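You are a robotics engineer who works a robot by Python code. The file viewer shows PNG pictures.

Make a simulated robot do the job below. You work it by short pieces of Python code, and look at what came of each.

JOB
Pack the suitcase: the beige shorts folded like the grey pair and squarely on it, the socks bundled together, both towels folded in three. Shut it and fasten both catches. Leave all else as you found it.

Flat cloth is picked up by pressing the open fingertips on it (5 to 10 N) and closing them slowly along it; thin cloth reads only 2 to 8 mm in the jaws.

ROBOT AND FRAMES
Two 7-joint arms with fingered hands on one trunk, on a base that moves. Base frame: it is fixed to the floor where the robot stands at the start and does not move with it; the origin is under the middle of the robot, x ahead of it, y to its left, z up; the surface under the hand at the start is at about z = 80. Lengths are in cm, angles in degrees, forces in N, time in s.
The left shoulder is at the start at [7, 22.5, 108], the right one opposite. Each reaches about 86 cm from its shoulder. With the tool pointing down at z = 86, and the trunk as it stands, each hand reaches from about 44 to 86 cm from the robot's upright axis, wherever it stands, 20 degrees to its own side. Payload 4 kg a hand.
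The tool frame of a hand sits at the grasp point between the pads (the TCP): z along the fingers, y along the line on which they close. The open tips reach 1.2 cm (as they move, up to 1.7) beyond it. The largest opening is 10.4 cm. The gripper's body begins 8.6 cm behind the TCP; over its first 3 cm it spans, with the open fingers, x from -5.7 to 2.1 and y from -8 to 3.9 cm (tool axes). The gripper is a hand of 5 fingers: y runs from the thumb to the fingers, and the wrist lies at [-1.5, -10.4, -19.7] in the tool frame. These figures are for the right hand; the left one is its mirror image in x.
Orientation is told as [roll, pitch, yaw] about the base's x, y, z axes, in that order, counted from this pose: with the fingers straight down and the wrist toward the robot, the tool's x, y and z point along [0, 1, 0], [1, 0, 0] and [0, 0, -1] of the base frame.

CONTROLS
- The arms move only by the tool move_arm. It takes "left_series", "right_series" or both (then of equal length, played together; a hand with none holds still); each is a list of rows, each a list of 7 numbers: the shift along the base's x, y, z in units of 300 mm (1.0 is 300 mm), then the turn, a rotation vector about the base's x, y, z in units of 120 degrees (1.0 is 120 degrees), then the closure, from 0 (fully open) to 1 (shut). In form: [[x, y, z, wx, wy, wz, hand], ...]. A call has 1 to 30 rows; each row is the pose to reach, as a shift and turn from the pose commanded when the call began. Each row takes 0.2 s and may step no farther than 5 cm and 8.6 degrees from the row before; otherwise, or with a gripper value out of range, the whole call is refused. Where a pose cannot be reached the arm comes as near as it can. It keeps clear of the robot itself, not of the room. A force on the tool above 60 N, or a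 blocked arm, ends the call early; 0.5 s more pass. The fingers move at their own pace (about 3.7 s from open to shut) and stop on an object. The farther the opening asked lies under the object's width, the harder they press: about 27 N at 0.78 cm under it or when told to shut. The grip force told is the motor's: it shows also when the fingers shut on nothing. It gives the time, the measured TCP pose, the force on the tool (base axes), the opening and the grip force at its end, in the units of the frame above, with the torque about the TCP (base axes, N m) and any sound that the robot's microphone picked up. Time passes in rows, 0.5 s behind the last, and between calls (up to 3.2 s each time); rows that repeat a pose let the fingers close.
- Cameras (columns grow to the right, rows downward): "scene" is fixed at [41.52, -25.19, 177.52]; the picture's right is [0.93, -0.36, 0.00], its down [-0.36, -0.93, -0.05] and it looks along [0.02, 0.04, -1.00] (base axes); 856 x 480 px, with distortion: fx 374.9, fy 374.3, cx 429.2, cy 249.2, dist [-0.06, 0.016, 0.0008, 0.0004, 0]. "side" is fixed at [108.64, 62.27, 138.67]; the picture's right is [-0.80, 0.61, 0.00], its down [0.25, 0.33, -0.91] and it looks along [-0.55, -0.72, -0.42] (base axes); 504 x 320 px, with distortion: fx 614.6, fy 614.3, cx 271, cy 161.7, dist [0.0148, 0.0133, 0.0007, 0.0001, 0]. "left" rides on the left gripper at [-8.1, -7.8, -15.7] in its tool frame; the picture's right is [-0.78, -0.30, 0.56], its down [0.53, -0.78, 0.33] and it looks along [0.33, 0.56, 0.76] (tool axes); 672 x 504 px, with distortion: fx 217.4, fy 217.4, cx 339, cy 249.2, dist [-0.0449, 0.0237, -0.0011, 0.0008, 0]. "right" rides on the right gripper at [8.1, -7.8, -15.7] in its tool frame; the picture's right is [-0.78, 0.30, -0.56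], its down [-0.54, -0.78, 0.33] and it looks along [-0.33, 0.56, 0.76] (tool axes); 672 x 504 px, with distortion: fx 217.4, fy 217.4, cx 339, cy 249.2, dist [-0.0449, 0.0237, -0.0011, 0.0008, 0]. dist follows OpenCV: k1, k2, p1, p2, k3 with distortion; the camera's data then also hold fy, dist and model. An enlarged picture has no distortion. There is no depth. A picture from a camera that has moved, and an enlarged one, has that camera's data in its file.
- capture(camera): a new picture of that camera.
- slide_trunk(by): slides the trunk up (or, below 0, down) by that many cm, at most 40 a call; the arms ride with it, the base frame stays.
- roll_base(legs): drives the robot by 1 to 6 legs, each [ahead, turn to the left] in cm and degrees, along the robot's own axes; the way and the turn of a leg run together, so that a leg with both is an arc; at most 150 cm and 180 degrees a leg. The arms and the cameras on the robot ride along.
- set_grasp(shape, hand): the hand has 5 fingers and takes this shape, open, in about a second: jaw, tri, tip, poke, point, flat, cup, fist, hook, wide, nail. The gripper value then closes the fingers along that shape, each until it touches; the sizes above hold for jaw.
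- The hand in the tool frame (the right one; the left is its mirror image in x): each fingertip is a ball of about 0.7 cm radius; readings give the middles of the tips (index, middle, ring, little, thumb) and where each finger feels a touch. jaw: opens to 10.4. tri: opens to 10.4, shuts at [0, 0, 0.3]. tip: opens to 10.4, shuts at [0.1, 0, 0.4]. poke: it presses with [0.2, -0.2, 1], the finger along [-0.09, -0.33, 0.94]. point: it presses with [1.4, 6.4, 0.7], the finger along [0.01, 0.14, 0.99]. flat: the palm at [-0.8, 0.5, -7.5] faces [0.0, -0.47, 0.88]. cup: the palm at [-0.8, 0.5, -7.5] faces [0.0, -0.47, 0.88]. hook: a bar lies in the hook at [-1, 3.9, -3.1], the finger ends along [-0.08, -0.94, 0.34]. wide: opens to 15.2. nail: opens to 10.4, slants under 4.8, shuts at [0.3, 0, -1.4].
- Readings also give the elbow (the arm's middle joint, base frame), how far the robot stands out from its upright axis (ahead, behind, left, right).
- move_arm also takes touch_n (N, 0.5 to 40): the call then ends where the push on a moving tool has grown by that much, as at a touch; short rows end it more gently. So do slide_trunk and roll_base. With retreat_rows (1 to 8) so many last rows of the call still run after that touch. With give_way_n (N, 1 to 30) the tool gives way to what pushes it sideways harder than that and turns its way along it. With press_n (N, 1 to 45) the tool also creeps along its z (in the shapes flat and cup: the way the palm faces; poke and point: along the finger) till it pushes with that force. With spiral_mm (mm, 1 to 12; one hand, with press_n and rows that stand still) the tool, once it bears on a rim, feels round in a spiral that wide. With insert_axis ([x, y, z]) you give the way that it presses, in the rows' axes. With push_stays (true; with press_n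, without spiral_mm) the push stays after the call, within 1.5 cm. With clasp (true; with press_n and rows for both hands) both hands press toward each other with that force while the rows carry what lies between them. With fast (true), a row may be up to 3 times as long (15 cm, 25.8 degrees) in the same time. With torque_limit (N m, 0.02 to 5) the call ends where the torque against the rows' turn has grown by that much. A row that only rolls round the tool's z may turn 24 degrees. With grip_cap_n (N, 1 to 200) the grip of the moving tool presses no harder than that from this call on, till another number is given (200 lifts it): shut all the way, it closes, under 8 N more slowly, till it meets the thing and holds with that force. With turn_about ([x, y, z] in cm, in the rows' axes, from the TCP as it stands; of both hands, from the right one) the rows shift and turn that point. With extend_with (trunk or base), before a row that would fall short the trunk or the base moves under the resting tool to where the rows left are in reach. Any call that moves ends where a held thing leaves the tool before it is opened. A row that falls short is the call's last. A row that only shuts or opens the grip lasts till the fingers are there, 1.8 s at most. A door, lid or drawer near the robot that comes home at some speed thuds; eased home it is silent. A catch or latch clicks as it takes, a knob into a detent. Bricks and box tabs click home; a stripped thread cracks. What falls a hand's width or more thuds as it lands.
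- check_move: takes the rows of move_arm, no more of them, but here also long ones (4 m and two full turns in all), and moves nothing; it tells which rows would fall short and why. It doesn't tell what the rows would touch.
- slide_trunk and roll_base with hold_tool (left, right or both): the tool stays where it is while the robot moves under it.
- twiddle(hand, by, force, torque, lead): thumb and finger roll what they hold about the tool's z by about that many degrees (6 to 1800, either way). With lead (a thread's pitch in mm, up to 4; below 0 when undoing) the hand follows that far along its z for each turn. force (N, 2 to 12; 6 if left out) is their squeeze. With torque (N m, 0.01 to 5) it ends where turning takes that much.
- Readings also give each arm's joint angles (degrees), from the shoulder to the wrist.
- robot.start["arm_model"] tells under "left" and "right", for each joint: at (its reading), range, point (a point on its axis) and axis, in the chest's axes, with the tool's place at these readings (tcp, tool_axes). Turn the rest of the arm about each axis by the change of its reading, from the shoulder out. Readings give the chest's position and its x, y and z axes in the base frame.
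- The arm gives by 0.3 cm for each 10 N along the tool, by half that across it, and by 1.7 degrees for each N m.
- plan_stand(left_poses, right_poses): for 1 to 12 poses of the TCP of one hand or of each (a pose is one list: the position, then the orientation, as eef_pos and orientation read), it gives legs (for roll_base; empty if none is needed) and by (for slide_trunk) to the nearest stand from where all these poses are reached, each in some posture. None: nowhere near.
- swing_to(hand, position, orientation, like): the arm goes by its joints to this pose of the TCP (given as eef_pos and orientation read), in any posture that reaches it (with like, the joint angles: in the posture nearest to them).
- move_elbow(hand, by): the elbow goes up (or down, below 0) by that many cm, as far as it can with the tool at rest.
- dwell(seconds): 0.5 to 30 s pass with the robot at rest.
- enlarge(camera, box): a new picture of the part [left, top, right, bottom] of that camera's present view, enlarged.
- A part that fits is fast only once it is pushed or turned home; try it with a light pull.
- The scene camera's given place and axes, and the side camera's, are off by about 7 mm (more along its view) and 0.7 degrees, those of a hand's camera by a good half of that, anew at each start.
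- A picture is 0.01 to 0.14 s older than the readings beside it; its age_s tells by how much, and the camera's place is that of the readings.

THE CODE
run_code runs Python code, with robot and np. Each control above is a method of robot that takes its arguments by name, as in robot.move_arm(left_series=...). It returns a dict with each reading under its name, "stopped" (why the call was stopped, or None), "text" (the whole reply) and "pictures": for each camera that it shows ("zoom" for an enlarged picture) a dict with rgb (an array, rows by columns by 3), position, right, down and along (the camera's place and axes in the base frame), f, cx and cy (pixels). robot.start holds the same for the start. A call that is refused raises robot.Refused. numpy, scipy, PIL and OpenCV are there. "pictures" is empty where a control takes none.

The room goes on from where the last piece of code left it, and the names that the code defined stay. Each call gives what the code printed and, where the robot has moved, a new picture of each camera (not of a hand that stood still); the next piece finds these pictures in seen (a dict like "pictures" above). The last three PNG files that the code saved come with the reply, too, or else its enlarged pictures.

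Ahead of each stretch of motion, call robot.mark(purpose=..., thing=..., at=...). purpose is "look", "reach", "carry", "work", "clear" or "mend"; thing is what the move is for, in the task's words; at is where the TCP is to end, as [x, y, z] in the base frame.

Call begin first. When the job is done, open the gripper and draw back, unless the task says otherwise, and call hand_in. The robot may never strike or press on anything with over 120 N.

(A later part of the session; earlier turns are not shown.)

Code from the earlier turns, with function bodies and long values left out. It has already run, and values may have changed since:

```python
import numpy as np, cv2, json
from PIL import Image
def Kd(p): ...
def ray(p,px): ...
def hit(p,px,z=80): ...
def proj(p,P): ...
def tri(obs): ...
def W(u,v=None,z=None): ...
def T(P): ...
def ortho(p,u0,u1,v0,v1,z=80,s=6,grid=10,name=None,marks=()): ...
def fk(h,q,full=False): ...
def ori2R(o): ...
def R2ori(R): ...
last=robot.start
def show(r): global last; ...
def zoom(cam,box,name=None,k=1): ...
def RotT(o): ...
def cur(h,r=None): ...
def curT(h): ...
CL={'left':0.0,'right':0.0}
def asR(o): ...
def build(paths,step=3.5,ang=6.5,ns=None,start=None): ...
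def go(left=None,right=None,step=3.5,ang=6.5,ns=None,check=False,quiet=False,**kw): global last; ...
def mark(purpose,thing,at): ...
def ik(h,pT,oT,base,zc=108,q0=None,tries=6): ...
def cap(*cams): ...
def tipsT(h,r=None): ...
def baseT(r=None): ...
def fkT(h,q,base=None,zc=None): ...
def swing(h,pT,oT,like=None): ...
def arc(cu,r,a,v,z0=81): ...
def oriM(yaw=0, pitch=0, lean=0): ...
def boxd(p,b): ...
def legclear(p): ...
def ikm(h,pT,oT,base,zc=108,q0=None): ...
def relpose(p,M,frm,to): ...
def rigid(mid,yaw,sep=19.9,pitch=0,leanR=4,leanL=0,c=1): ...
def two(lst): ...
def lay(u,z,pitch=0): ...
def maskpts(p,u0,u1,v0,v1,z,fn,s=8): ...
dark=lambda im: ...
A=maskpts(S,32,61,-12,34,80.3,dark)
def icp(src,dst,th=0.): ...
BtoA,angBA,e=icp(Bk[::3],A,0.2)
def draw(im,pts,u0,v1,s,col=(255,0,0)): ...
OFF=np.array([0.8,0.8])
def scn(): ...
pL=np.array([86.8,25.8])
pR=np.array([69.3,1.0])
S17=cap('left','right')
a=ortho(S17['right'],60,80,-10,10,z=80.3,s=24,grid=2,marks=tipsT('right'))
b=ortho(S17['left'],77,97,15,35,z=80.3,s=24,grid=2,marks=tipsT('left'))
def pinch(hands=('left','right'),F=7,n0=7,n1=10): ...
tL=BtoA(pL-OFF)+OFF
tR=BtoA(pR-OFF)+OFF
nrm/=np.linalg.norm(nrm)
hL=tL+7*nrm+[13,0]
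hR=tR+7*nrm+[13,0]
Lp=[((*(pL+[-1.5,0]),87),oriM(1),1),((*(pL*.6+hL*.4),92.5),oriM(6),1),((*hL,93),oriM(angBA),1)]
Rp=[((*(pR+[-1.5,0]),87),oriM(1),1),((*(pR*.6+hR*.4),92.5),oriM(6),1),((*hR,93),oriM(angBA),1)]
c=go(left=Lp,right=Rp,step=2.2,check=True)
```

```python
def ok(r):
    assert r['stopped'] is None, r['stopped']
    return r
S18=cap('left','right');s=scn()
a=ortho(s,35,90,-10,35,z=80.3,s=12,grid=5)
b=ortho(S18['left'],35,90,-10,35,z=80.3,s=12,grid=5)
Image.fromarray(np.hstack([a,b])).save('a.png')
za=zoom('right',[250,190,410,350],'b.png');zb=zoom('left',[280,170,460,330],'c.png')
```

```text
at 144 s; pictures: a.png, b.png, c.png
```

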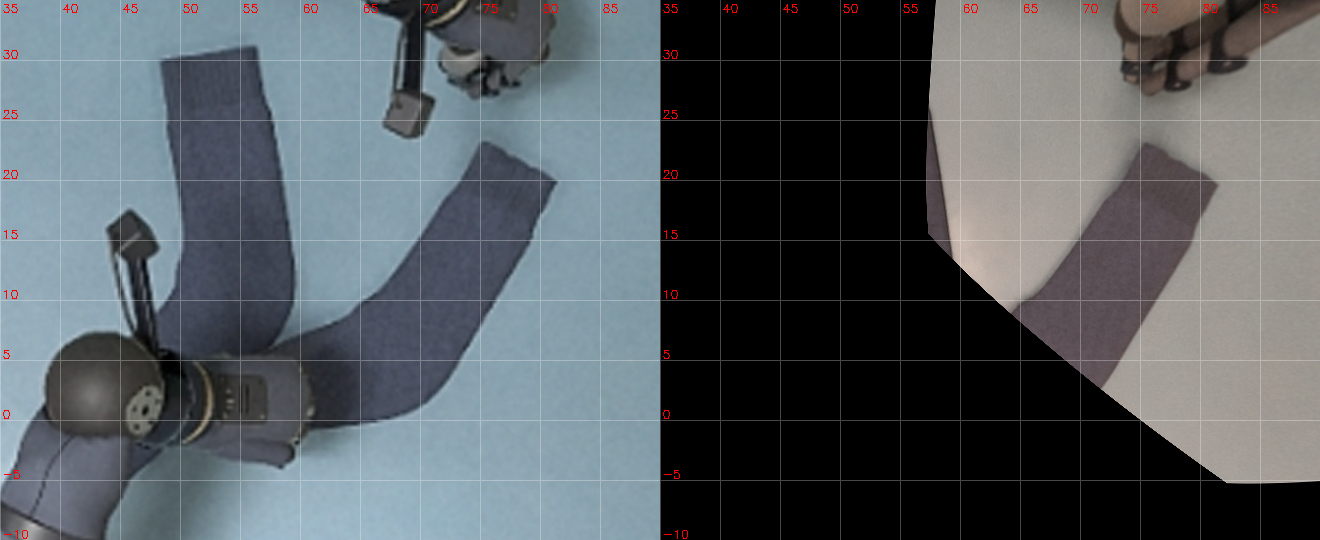

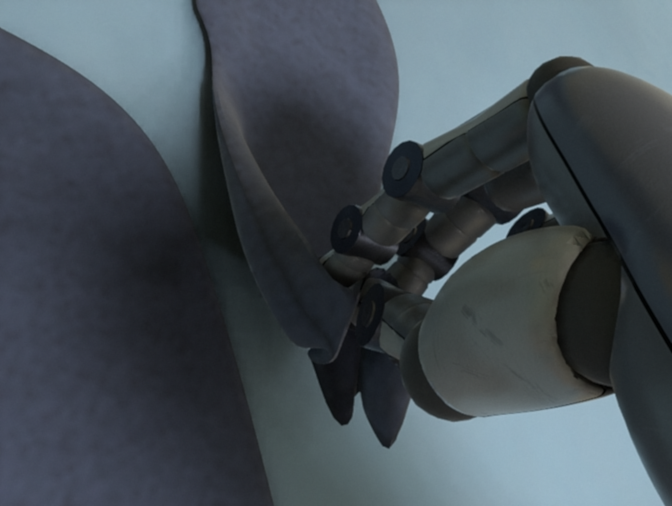

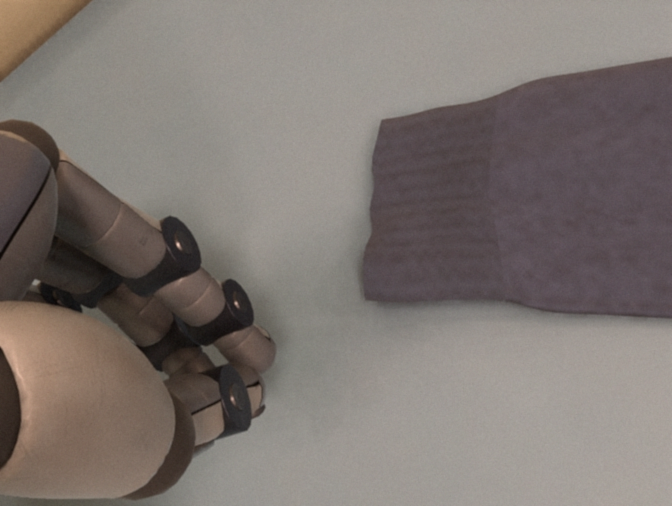

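```python
mark('mend','socks',(75.8,17.2,81.3))
print(ikm('left',(75.8,17.2,81.3),oriM(-30,-1),(0,4.5,0),108,last['left_joint angles']),ikm('right',(42.6,-1.6,82),oriM(16),(0,4.5,0),108,last['right_joint angles']))
r=ok(show(robot.roll_base(legs=[[7,0]],hold_tool='right')))
CL['left']=1.0
Lp=[((76.2,17.8,85.5),oriM(-30,-1),0.44),((75.8,17.2,82.3),oriM(-30,-1),0.44)]
c=go(left=Lp,step=3,ns=[10,3],check=True)
assert 'every row' in c['text']
r=ok(go(left=Lp,step=3,ns=[10,3]))
S19=cap('left')
ortho(S19['left'],65,87,7,29,z=80.3,s=24,grid=2,marks=tipsT('left'),name='a.png')
```

```text
(41.6, array([ 81.,  19., -84.,  45.,  85., -48.,  -5.]), array([ 39.,  36., 103.])) (11.2, array([ 70.,  38., -83., 133.,  38., -87.,  76.]), array([ 33., -37.,  99.]))
t=145.9 stop=None
 left T=[79.5 25.9 85.6] oriT=[-0.1  0.2  1. ] F=[ 0.2 -1.4  0.2] gap=0.0 grip=3.1 q=[87.5, 17.3, -90.3, 34.7, 75.8, -52.9, 23.5]
 right T=[55.   1.1 85.6] oriT=[0.1 0.3 0.7] F=[ 1.2 -1.  -0.5] gap=0.12 grip=27.1 q=[75.6, 24.8, -77.9, 105.7, 43.1, -90.0, 74.9]
 base T=[-0.3  4.3] head=-0.4 chest z=108.14
13 rows: every row is in reach
left fingertips at the last pose, as now bent (base frame): [[77.0, -11.3, 81.9], [78.2, -10.0, 81.9], [79.4, -8.9, 82.2], [80.7, -8.1, 83.5], [76.9, -10.2, 82.1]]
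t=149.0 stop=None
 left T=[75.8 17.2 82.3] oriT=[  0.   -0.9 -29.9] F=[-0.2 -0.4  0.6] gap=5.6 grip=0.0 q=[81.9, 18.8, -84.4, 44.5, 86.0, -48.9, -5.6]
 right T=[55.   1.1 85.6] oriT=[0.1 0.3 0.7] F=[ 1.7 -1.5 -0.7] gap=0.12 grip=27.0 q=[75.5, 24.7, -78.0, 105.6, 43.1, -89.9, 74.9]
 base T=[-0.3  4.3] head=-0.4 chest z=108.22
 >> left joints allow a turn about the tool's z of: [20.0, -80.0] | stops so far: 2
at 149 s; pictures: scene, left, side, a.png
```

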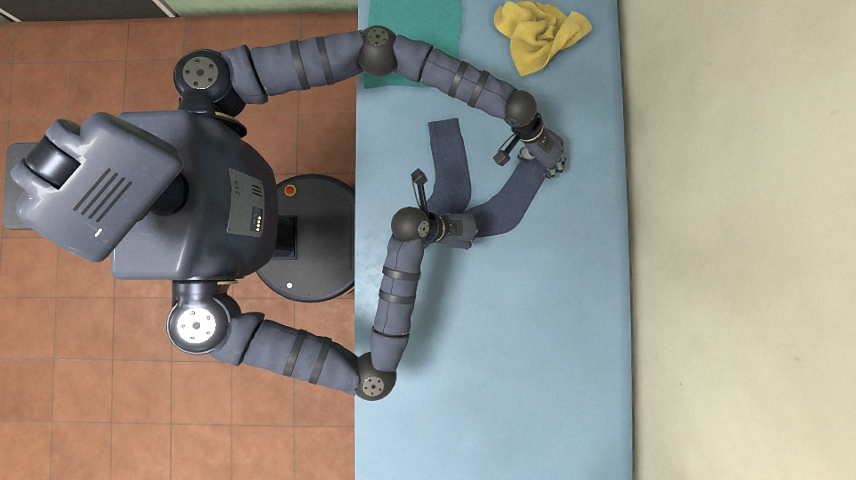

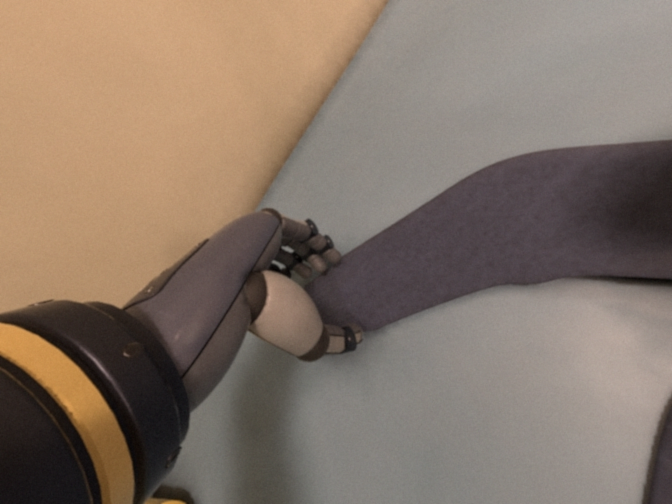

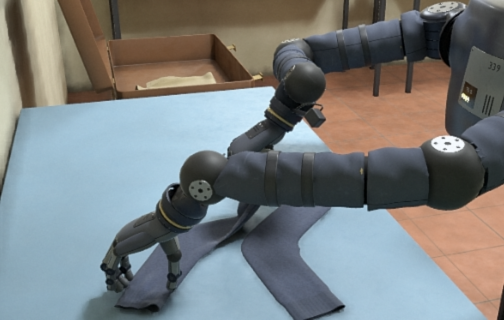

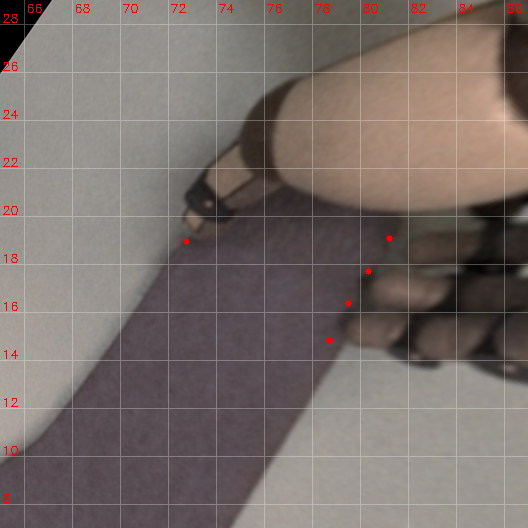

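```python
r=ok(go(left=[(None,None,0.51),(None,None,0.51),(None,None,1.0),(None,None,1.0)],ns=[1,7,12,2],press_n=7,grip_cap_n=16))
print(tipsT('left').round(1).tolist())
zb=zoom('left',[250,190,450,390],'b.png');zs=zoom('side',[70,210,230,320],'c.png',1.6)
```

```text
t=155.3 stop=None
 left T=[75.9 17.1 81.2] oriT=[  0.   -1.4 -29.8] F=[ 1.9 -0.   8.2] gap=1.12 grip=16.8 q=[80.6, 18.4, -83.9, 43.8, 85.4, -47.5, -6.1]
 right T=[55.   1.1 85.7] oriT=[0.1 0.2 0.7] F=[ 1.  -0.4 -1.3] gap=0.12 grip=27.1 q=[75.5, 24.7, -78.0, 105.6, 43.1, -89.9, 74.9]
 base T=[-0.3  4.3] head=-0.4 chest z=108.23
 >> left joints allow a turn about the tool's z of: [20.0, -80.0] | stops so far: 2
[[76.6, 16.0, 81.0], [77.4, 17.5, 81.0], [78.0, 19.1, 81.2], [78.9, 20.4, 82.4], [75.4, 17.3, 81.3]]
at 155 s; pictures: scene, left, side, b.png, c.png
```

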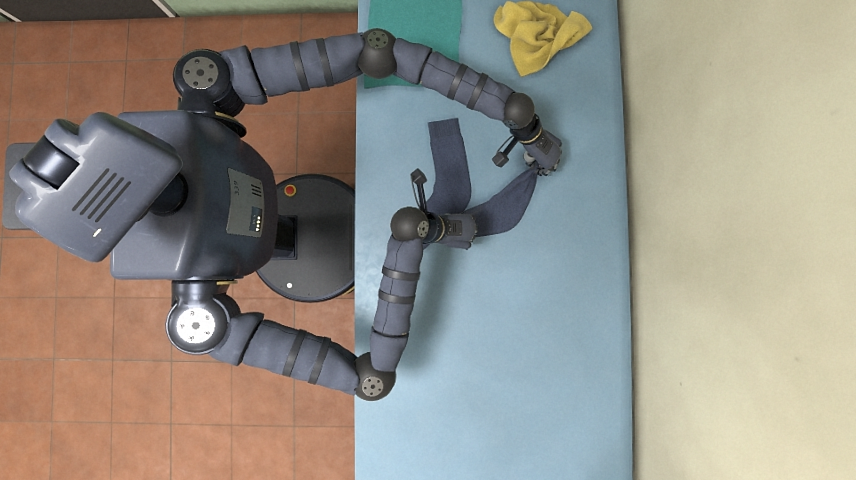

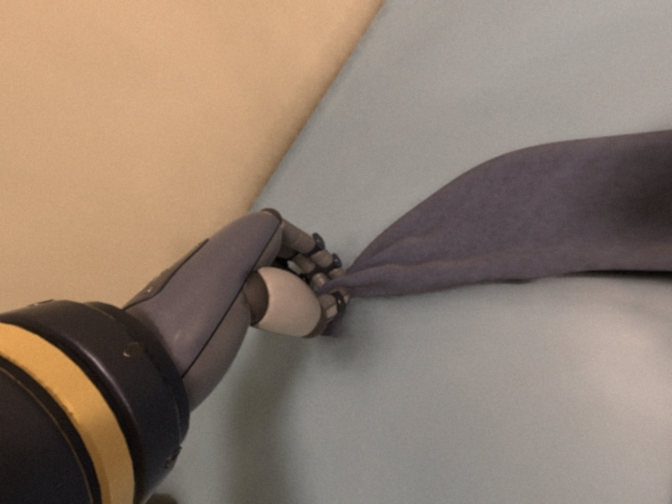

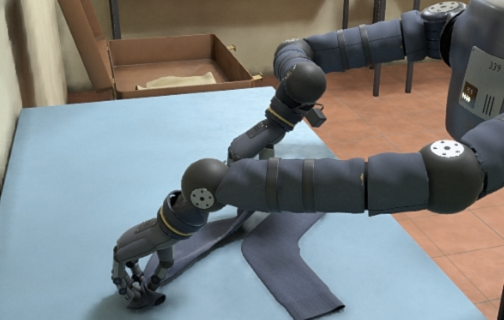

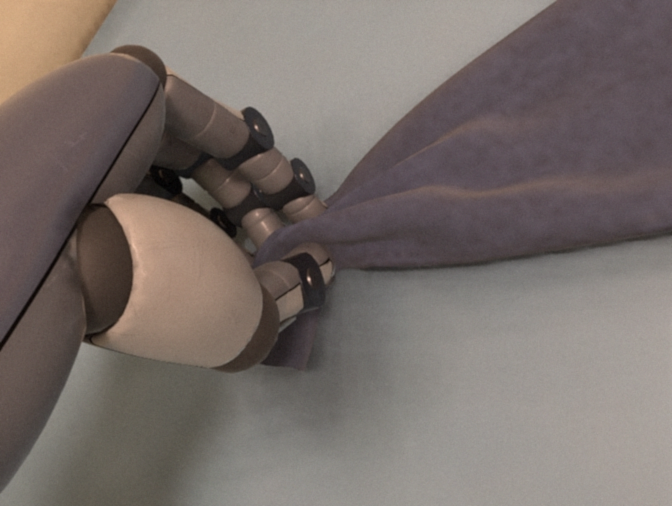

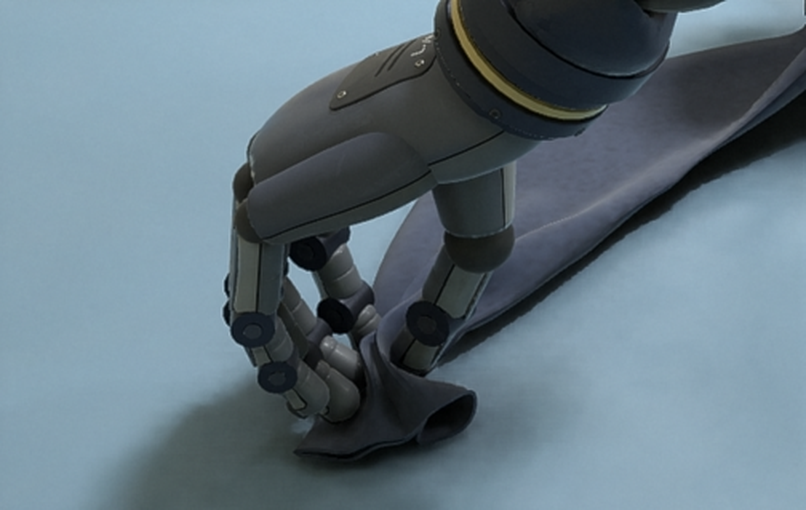

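```python
tL=np.array([53.1,25.7]);tR=np.array([43.6,-0.7])
nrm=np.array([(tL-tR)[1],-(tL-tR)[0]]);nrm/=np.linalg.norm(nrm)
mark('carry','socks',(*tR,82))
hL=tL+6*nrm;hR=tR+6*nrm
Lp=[((75.5,17.3,86),oriM(-29),1),((72,20,93),oriM(-20),1),((*hL,93),oriM(7.5),1)]
Rp=[((55.3,0.8,88),oriM(1),1),((55,-1.2,93),oriM(5),1),((*hR,93),oriM(angBA),1)]
c=go(left=Lp,right=Rp,step=2.0,check=True)
assert 'every row' in c['text']
r=ok(go(left=Lp,right=Rp,step=2.0))
s=scn();ortho(s,30,80,-12,36,z=80.3,s=12,grid=5,name='a.png',marks=A[::12]+OFF)
zs=zoom('side',[160,130,400,320],'c.png',1.8)
```

```text
15 rows: every row is in reach
left fingertips at the last pose, as now bent (base frame): [[64.2, 0.9, 92.1], [64.7, 2.6, 92.1], [64.8, 4.2, 92.3], [65.3, 5.7, 93.6], [62.8, 1.8, 92.4]]
right fingertips at the last pose, as now bent (base frame): [[45.6, -18.8, 92.6], [46.3, -21.0, 92.5], [45.3, -22.5, 92.8], [45.4, -24.0, 94.1], [45.3, -20.0, 93.0]]
t=158.9 stop=None
 left T=[58.7 23.7 92.5] oriT=[-0.1  0.3  7.4] F=[-0.2 -0.9 -0.5] gap=0.64 grip=16.1 q=[95.9, 47.0, -90.4, 106.2, 60.9, -78.5, 69.6]
 right T=[49.3 -2.8 93. ] oriT=[ 0.1  0.  15.8] F=[ 0.4  1.4 -0.8] gap=0.12 grip=27.0 q=[79.9, 36.7, -69.9, 121.2, 56.6, -89.8, 62.4]
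 base T=[-0.3  4.3] head=-0.4 chest z=108.23
 >> left joints allow a turn about the tool's z of: [160.0, -140.0] | right joints allow a turn about the tool's z of: [140.0, -220.0] | stops so far: 2
at 159 s; pictures: scene, right, left, side, a.png, c.png
```

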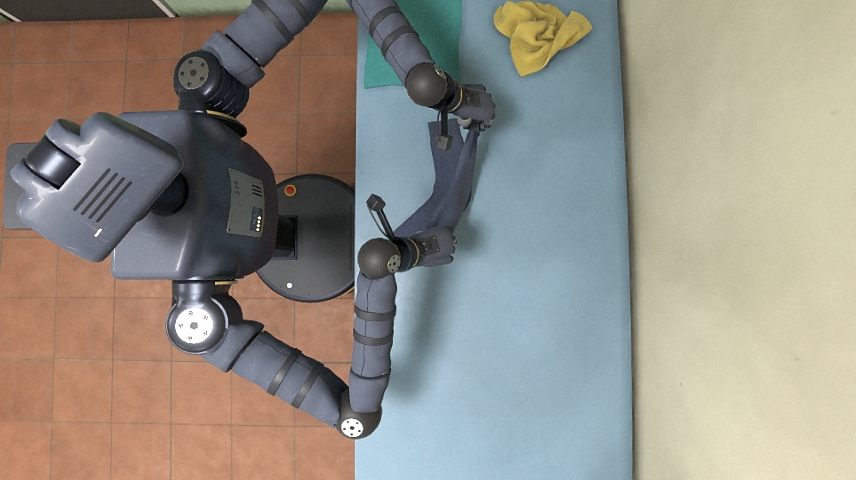

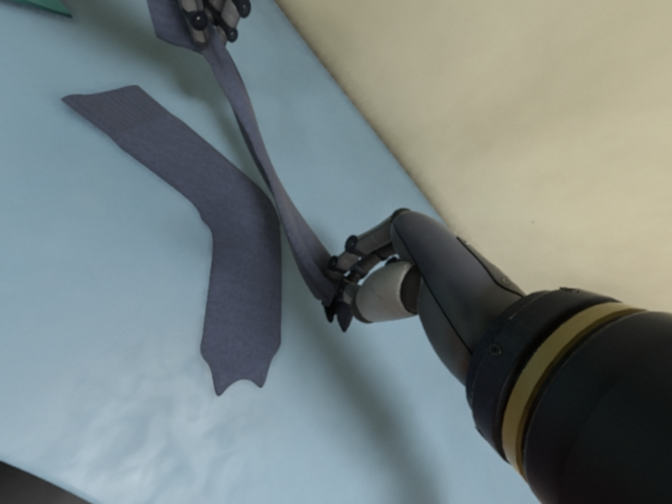

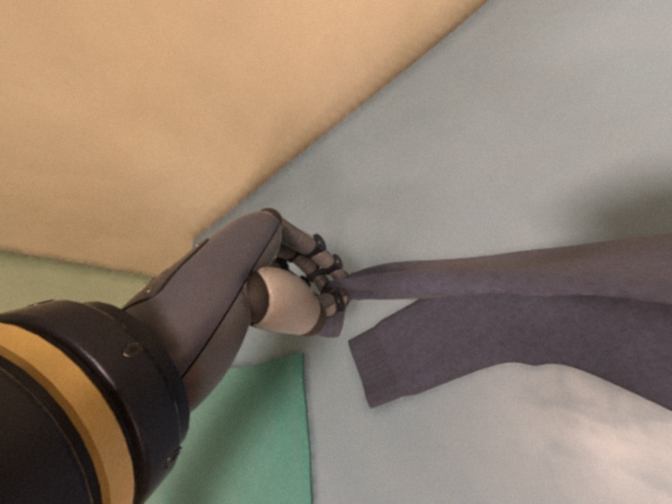

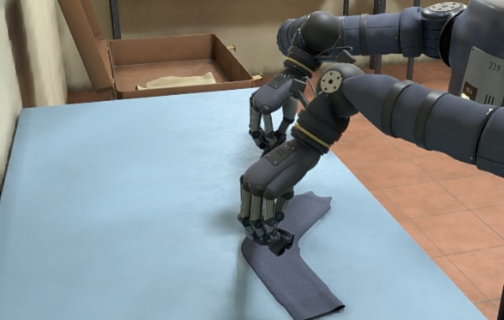

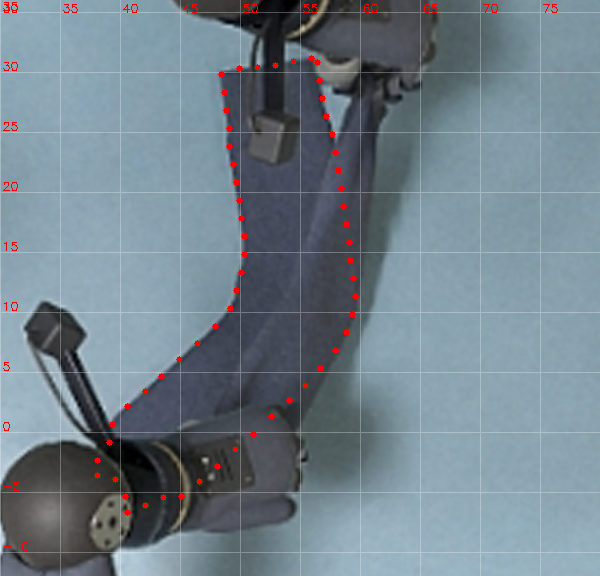

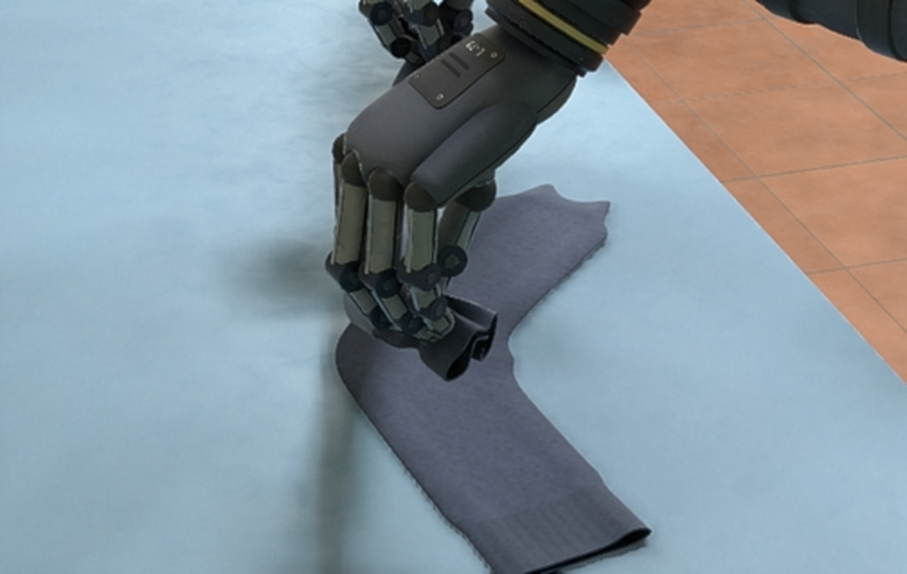

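```python
def pp(t,o,z,y,c=1): return ((*(t+o*nrm),z),oriM(y),c)
prof=[(6.5,88.5),(3.8,85),(0,82.3)]
Lp=[pp(tL,o,z,7.5) for o,z in prof]+[(None,None,0.45),(None,None,0.45),((*tL,88),None,0.45)]
Rp=[pp(tR,o,z,angBA) for o,z in prof]+[(None,None,0.45),(None,None,0.45),((*tR,88),None,0.45)]
c=go(left=Lp,right=Rp,step=1.5,check=True)
assert 'every row' in c['text']
r=ok(go(left=Lp,right=Rp,step=1.5,ns=[0,0,0,7,3,0]))
s=scn();a=ortho(s,30,70,-12,36,z=80.5,s=12,grid=5,marks=A[::12]+OFF)
S20=cap('left','right');b=ortho(S20['right'],30,70,-12,36,z=80.5,s=12,grid=5);c=ortho(S20['left'],30,70,-12,36,z=80.5,s=12,grid=5)
Image.fromarray(np.hstack([a,b,c])).save('a.png')
zs=zoom('side',[200,160,400,320],'c.png',1.8)
```

```text
16 rows: every row is in reach
left fingertips at the last pose, as now bent (base frame): [[59.6, 4.6, 87.6], [60.0, 6.4, 87.7], [59.9, 8.1, 88.0], [60.5, 9.6, 89.2], [58.2, 5.7, 87.9]]
right fingertips at the last pose, as now bent (base frame): [[41.0, -14.8, 87.7], [41.7, -17.1, 87.5], [40.8, -18.5, 87.9], [40.9, -20.0, 89.2], [40.8, -16.1, 88.1]]
t=169.7 stop=None
 left T=[53.1 25.7 88. ] oriT=[0.  0.1 7.3] F=[ 0.8 -1.7 -0.6] gap=5.56 grip=0.0 q=[93.5, 55.5, -94.9, 119.7, 54.9, -76.9, 76.7]
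 right T=[43.6 -0.6 88. ] oriT=[ 0.1  0.1 16.2] F=[0.2 0.2 0.4] gap=5.56 grip=0.1 q=[74.1, 34.5, -74.5, 131.0, 48.2, -93.2, 72.3]
 base T=[-0.3  4.3] head=-0.4 chest z=108.09
 >> left joints allow a turn about the tool's z of: [220.0, -110.0] | right joints allow a turn about the tool's z of: [130.0, -240.0] | stops so far: 2
at 170 s; pictures: scene, right, left, side, a.png, c.png
```

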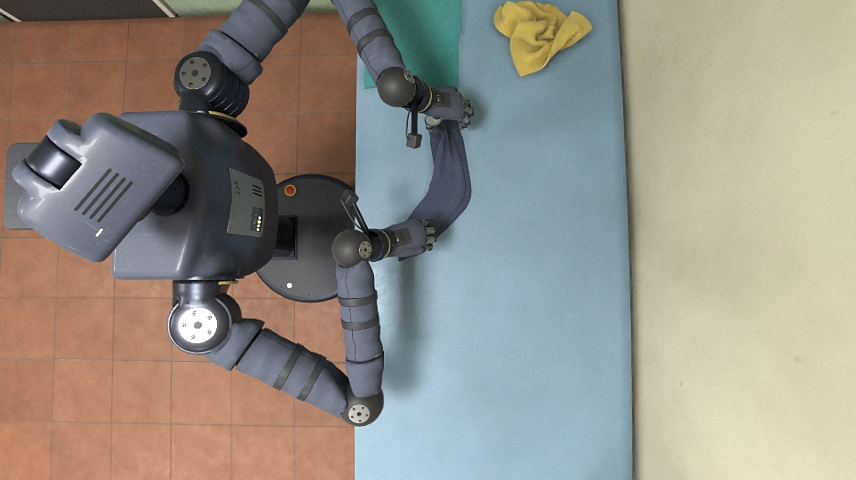

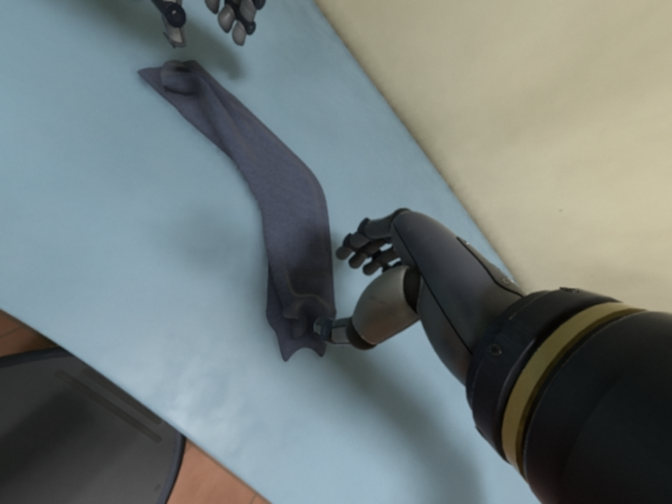

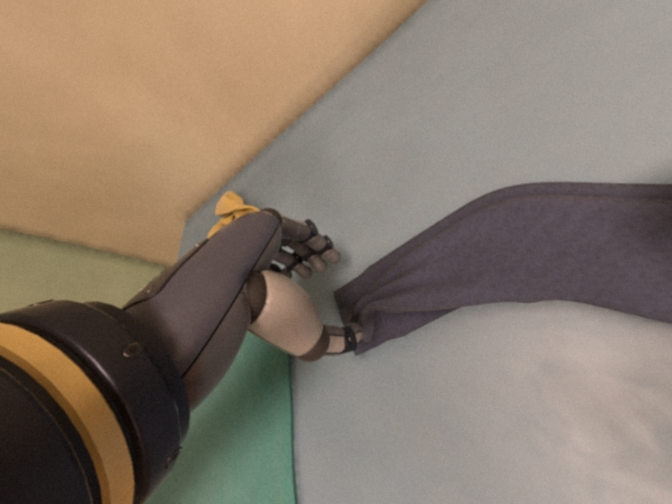

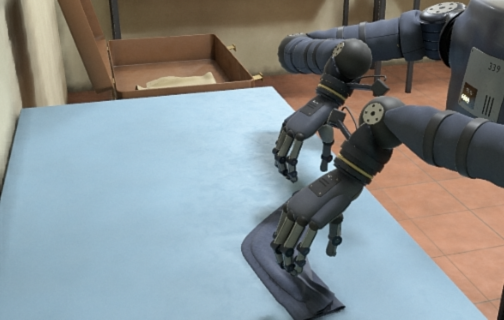

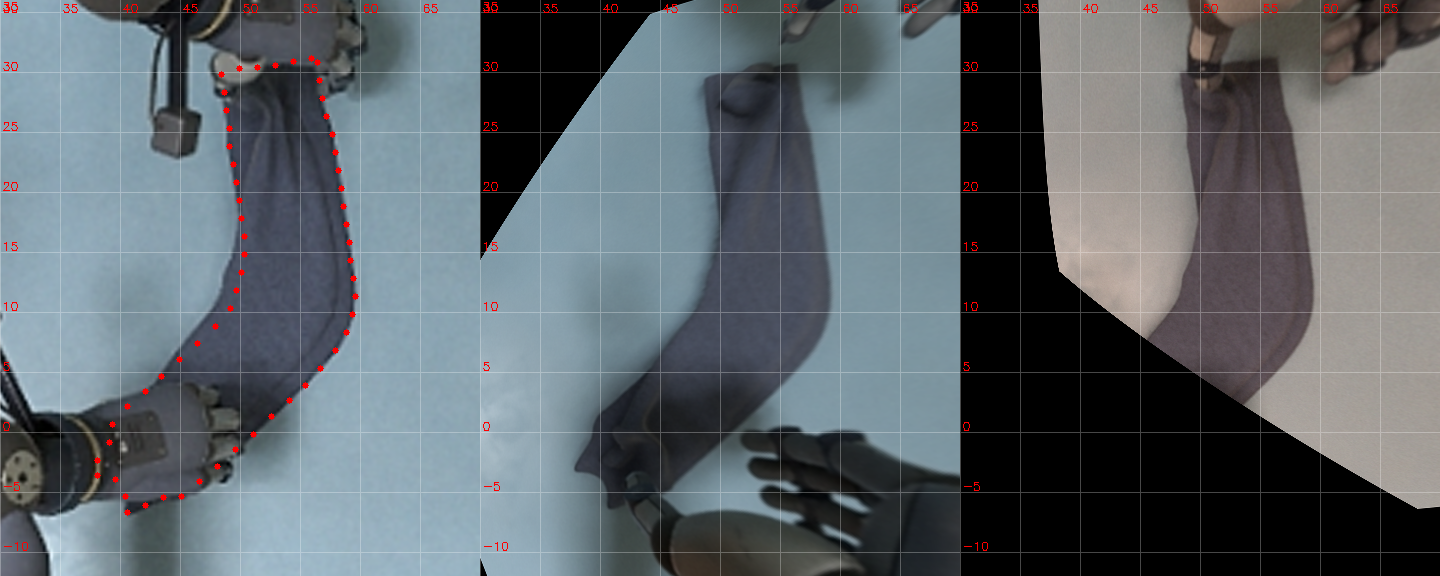

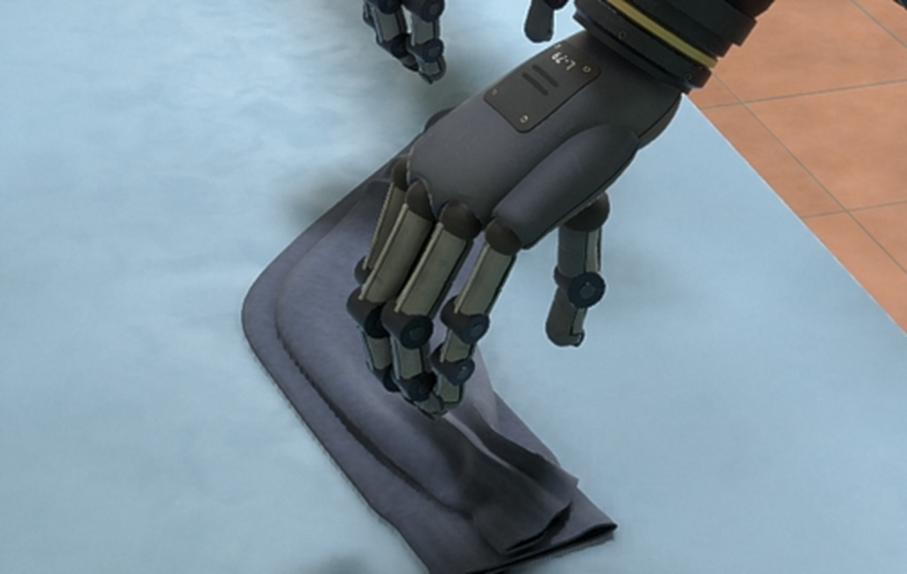

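```python
mark('reach','socks',(53.3,10,81.5))
Lp=[((52,40,97),oriM(0),0.45),((52,44,100),oriM(0),0.45)]
Rp=[((53,9,87),oriM(66,-1),0.38),((53.3,10,82.5),oriM(70,-1),0.38)]
c=go(left=Lp,right=Rp,step=2.5,ang=6,ns=[0,3],check=True)
assert 'every row' in c['text']
r=ok(go(left=Lp,right=Rp,step=2.5,ang=6,ns=[0,3]))
r=ok(go(right=[(None,None,None),(None,None,1.0),(None,None,1.0)],ns=[7,13,2],press_n=8,grip_cap_n=18))
print(tipsT('right').round(1).tolist())
zs=zoom('side',[200,160,400,320],'c.png',1.8)
```

```text
12 rows: every row is in reach
left fingertips at the last pose, as now bent (base frame): [[67.3, 21.3, 99.6], [67.8, 22.8, 99.6], [68.4, 24.3, 100.0], [69.1, 25.7, 101.2], [60.7, 24.3, 99.7]]
right fingertips at the last pose, as now bent (base frame): [[55.4, -6.1, 82.1], [56.7, -7.2, 82.1], [58.0, -8.3, 82.4], [59.2, -9.0, 83.7], [51.1, -12.0, 82.1]]
t=172.4 stop=None
 left T=[ 52.  44. 100.] oriT=[-0.1  0.   0.4] F=[ 0.3 -1.   1. ] gap=5.56 grip=0.0 q=[102.3, 78.7, -83.1, 107.8, 79.7, -75.1, 30.7]
 right T=[53.4 10.  82.5] oriT=[-0.2 -1.  70. ] F=[-0.1  1.1 -0.2] gap=6.24 grip=0.2 q=[71.7, 20.7, -75.9, 90.4, 75.4, -59.2, -4.4]
 base T=[-0.3  4.3] head=-0.4 chest z=108.19
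 >> left joints allow a turn about the tool's z of: [140.0, -160.0] | right joints allow a turn about the tool's z of: [180.0, -100.0] | stops so far: 2
t=179.2 stop=None
 left T=[ 52.  44. 100.] oriT=[-0.1 -0.1 -0.1] F=[ 0.2 -0.9  0.9] gap=5.56 grip=0.1 q=[102.3, 78.7, -83.0, 107.7, 80.0, -75.0, 30.2]
 right T=[53.4 10.2 81.4] oriT=[-0.4 -1.6 70. ] F=[0.7 0.4 8.1] gap=1.44 grip=17.7 q=[70.3, 20.7, -76.2, 90.0, 74.3, -57.8, -4.9]
 base T=[-0.3  4.3] head=-0.4 chest z=108.19
 >> right joints allow a turn about the tool's z of: [180.0, -100.0] | stops so far: 2
[[53.3, 11.7, 80.9], [54.8, 11.2, 81.1], [56.4, 10.2, 81.3], [57.8, 9.7, 82.7], [53.2, 9.7, 81.5]]
at 179 s; pictures: scene, right, left, side, c.png
```

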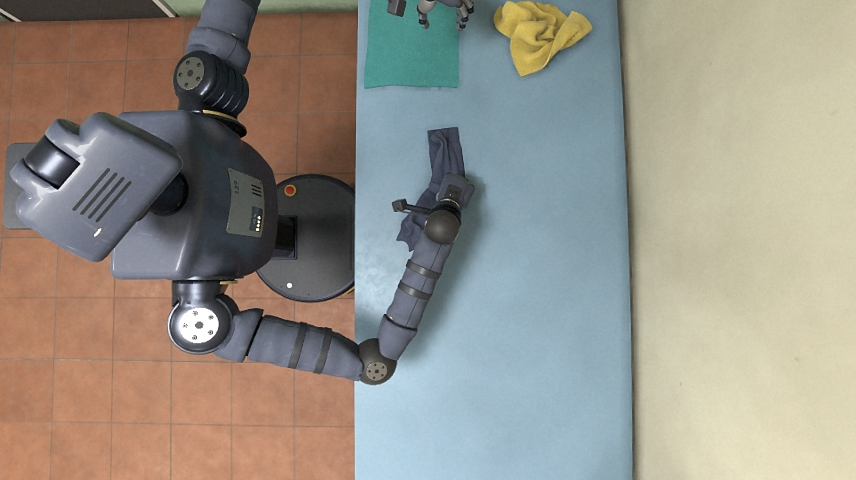

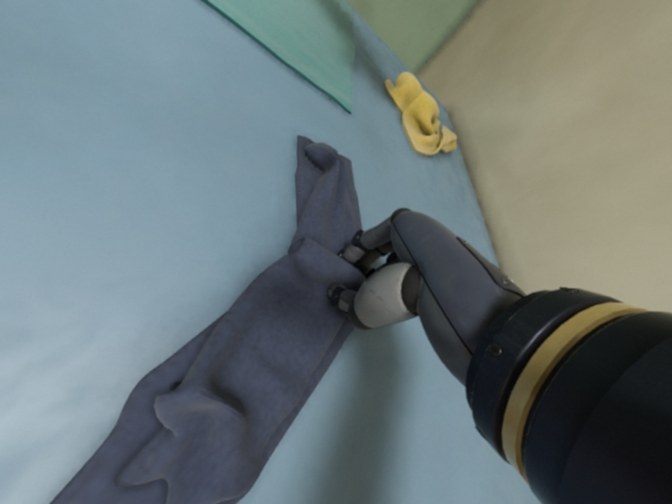

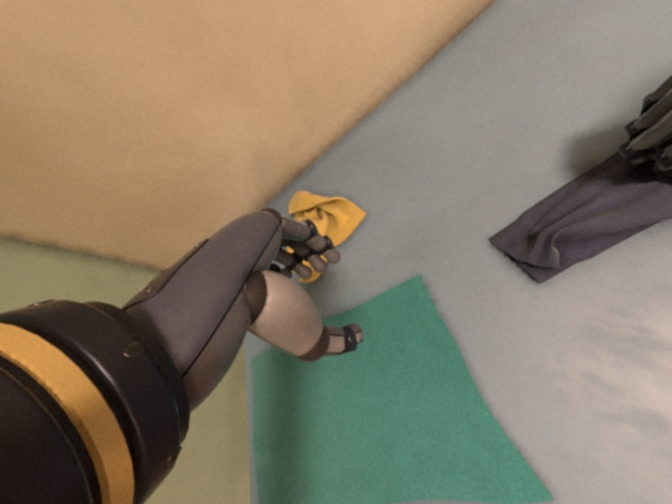

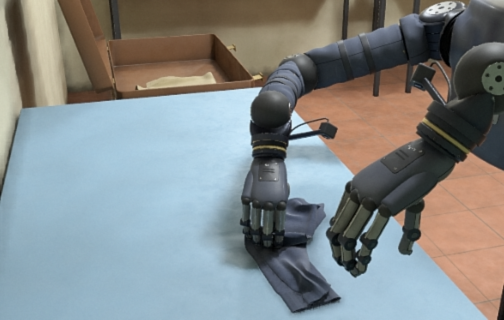

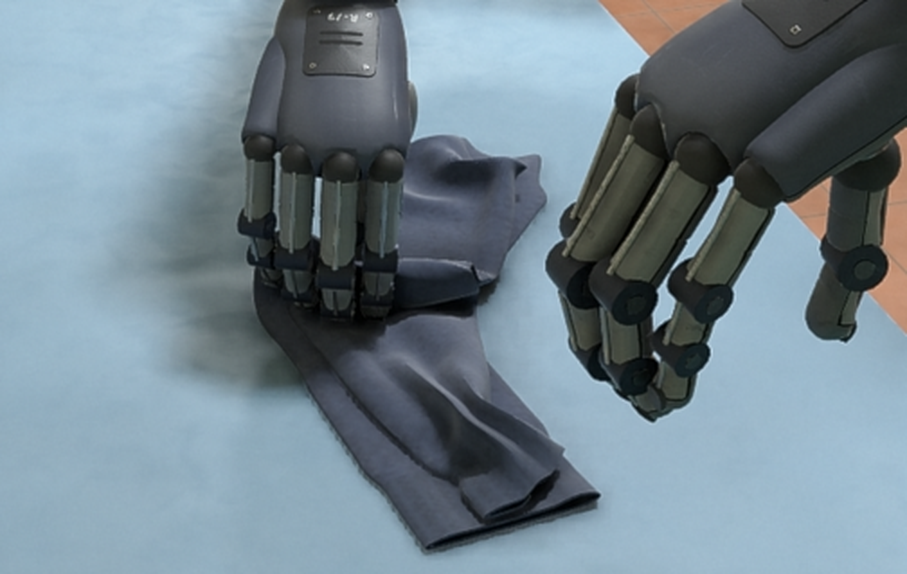

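```python
mark('work','socks',(50,-2,83))
Rp=[((53.4,10.2,90),oriM(70),1),((54,9,100),oriM(62),1),((60,4,104),oriM(35),1),((68,-2,103),oriM(0),1)]
c=go(right=Rp,step=2.2,check=True)
assert 'every row' in c['text']
r=ok(go(right=Rp,step=2.2))
zs=zoom('side',[60,60,330,320],'c.png',1.8)
```

```text
20 rows: every row is in reach
right fingertips at the last pose, as now bent (base frame): [[64.5, -25.6, 102.1], [63.9, -27.2, 102.2], [63.0, -28.7, 102.3], [62.6, -30.2, 103.6], [62.5, -25.4, 102.5]]
t=184.6 stop=None
 left T=[ 52.1  44.  100. ] oriT=[-0.1  0.  -0.1] F=[-0.3 -1.2  0.4] gap=5.56 grip=0.1 q=[102.3, 78.7, -83.0, 107.7, 80.0, -75.0, 30.2]
 right T=[ 68.   -2.1 102.4] oriT=[-0.   0.6 -0.2] F=[ 0.8 -0.4  0.3] gap=1.24 grip=18.3 q=[96.8, 17.1, -75.0, 69.7, 61.7, -85.1, 50.1]
 base T=[-0.3  4.3] head=-0.4 chest z=108.18
 >> right joints allow a turn about the tool's z of: [70.0, -80.0] | stops so far: 2
at 185 s; pictures: scene, right, side, c.png
```

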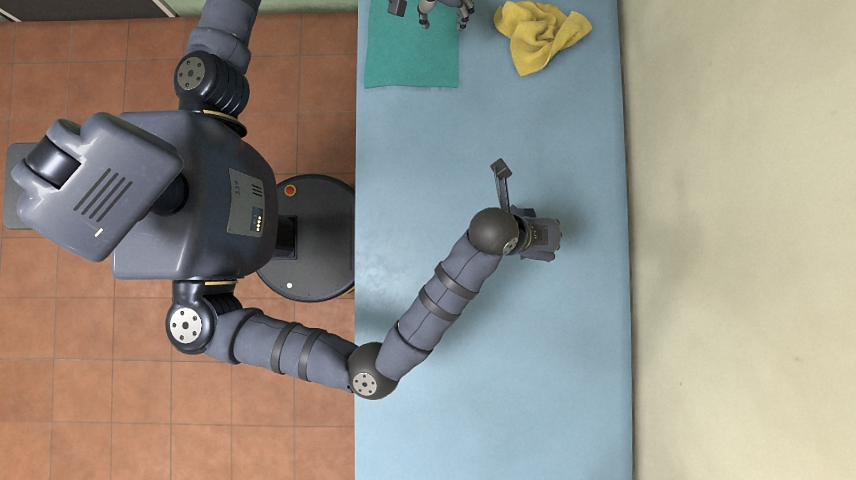

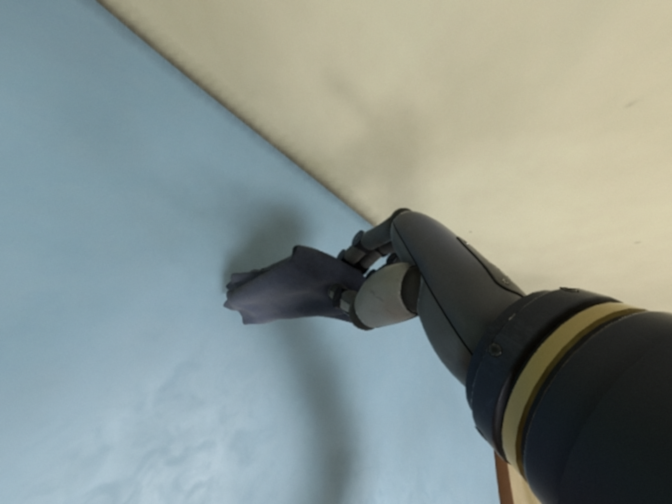

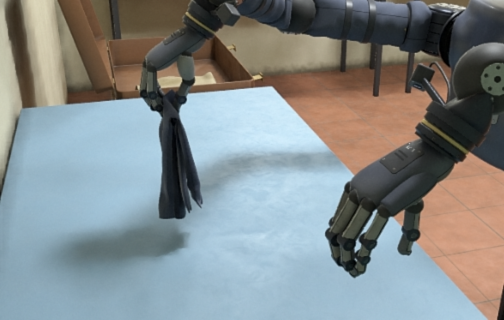

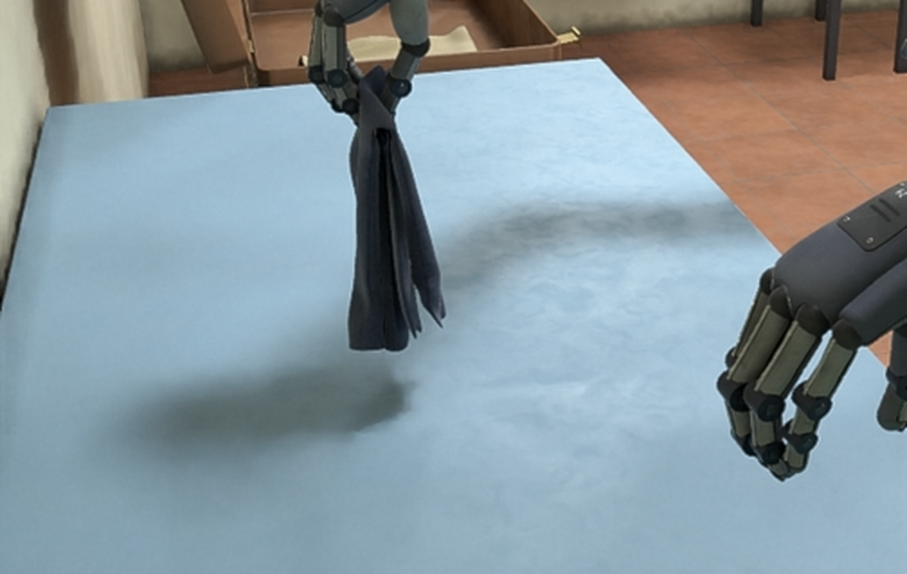

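```python
Rp=[((72,-2,102),oriM(0),1),((70.5,-2,99),oriM(0),1),((61,-2,92),oriM(0,-8),1),((53.5,-2,86),oriM(0,-18),1),((49.5,-2,83.3),oriM(0,-25),1)]
c=go(right=Rp,step=1.7,check=True)
assert 'every row' in c['text']
r=ok(go(right=Rp,step=1.7))
r=ok(go(right=[(None,None,0.65),(None,None,0.65),((48.5,-2,86),oriM(0,-15),0.55),((55,-2,90),oriM(0,-1),0.38)],ns=[4,2,3,4],step=2))
s=scn();a=ortho(s,40,80,-16,14,z=81,s=14,grid=5)
S21=cap('right');b=ortho(S21['right'],40,80,-16,14,z=81,s=14,grid=5,marks=tipsT('right'))
Image.fromarray(np.hstack([a,b])).save('a.png')
zs=zoom('side',[140,150,320,290],'c.png',1.8)
```

```text
21 rows: every row is in reach
right fingertips at the last pose, as now bent (base frame): [[47.2, -19.1, 83.6], [46.6, -20.6, 83.7], [45.5, -22.0, 83.8], [44.6, -23.3, 85.0], [45.2, -19.0, 83.2]]
t=190.3 stop=None
 left T=[ 52.  44. 100.] oriT=[-0.1  0.  -0.1] F=[-0.7 -2.2 -0.3] gap=5.56 grip=0.0 q=[102.4, 78.6, -82.9, 107.6, 80.1, -75.2, 30.1]
 right T=[49.4 -2.  83.4] oriT=[  0.2 -25.    0.1] F=[ 0.2 -0.7 -0.3] gap=1.24 grip=17.8 q=[73.6, 32.9, -97.9, 129.7, 7.2, -95.3, 97.4]
 base T=[-0.3  4.3] head=-0.4 chest z=108.05
 >> right joints allow a turn about the tool's z of: [60.0, -90.0] | stops so far: 2
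t=194.3 stop=None
 left T=[ 52.   43.9 100. ] oriT=[-0.1 -0.1 -0.1] F=[ 0.6 -0.8  0. ] gap=5.56 grip=0.0 q=[102.3, 78.7, -83.0, 107.7, 80.0, -75.1, 30.2]
 right T=[55. -2. 90.] oriT=[-0.1 -1.   0. ] F=[ 0.2 -0.8 -1. ] gap=6.36 grip=0.1 q=[83.9, 30.3, -80.5, 109.5, 50.1, -89.2, 76.0]
 base T=[-0.3  4.3] head=-0.4 chest z=108.17
 >> right joints allow a turn about the tool's z of: [120.0, -210.0] | stops so far: 2
at 194 s; pictures: scene, right, side, a.png, c.png
```

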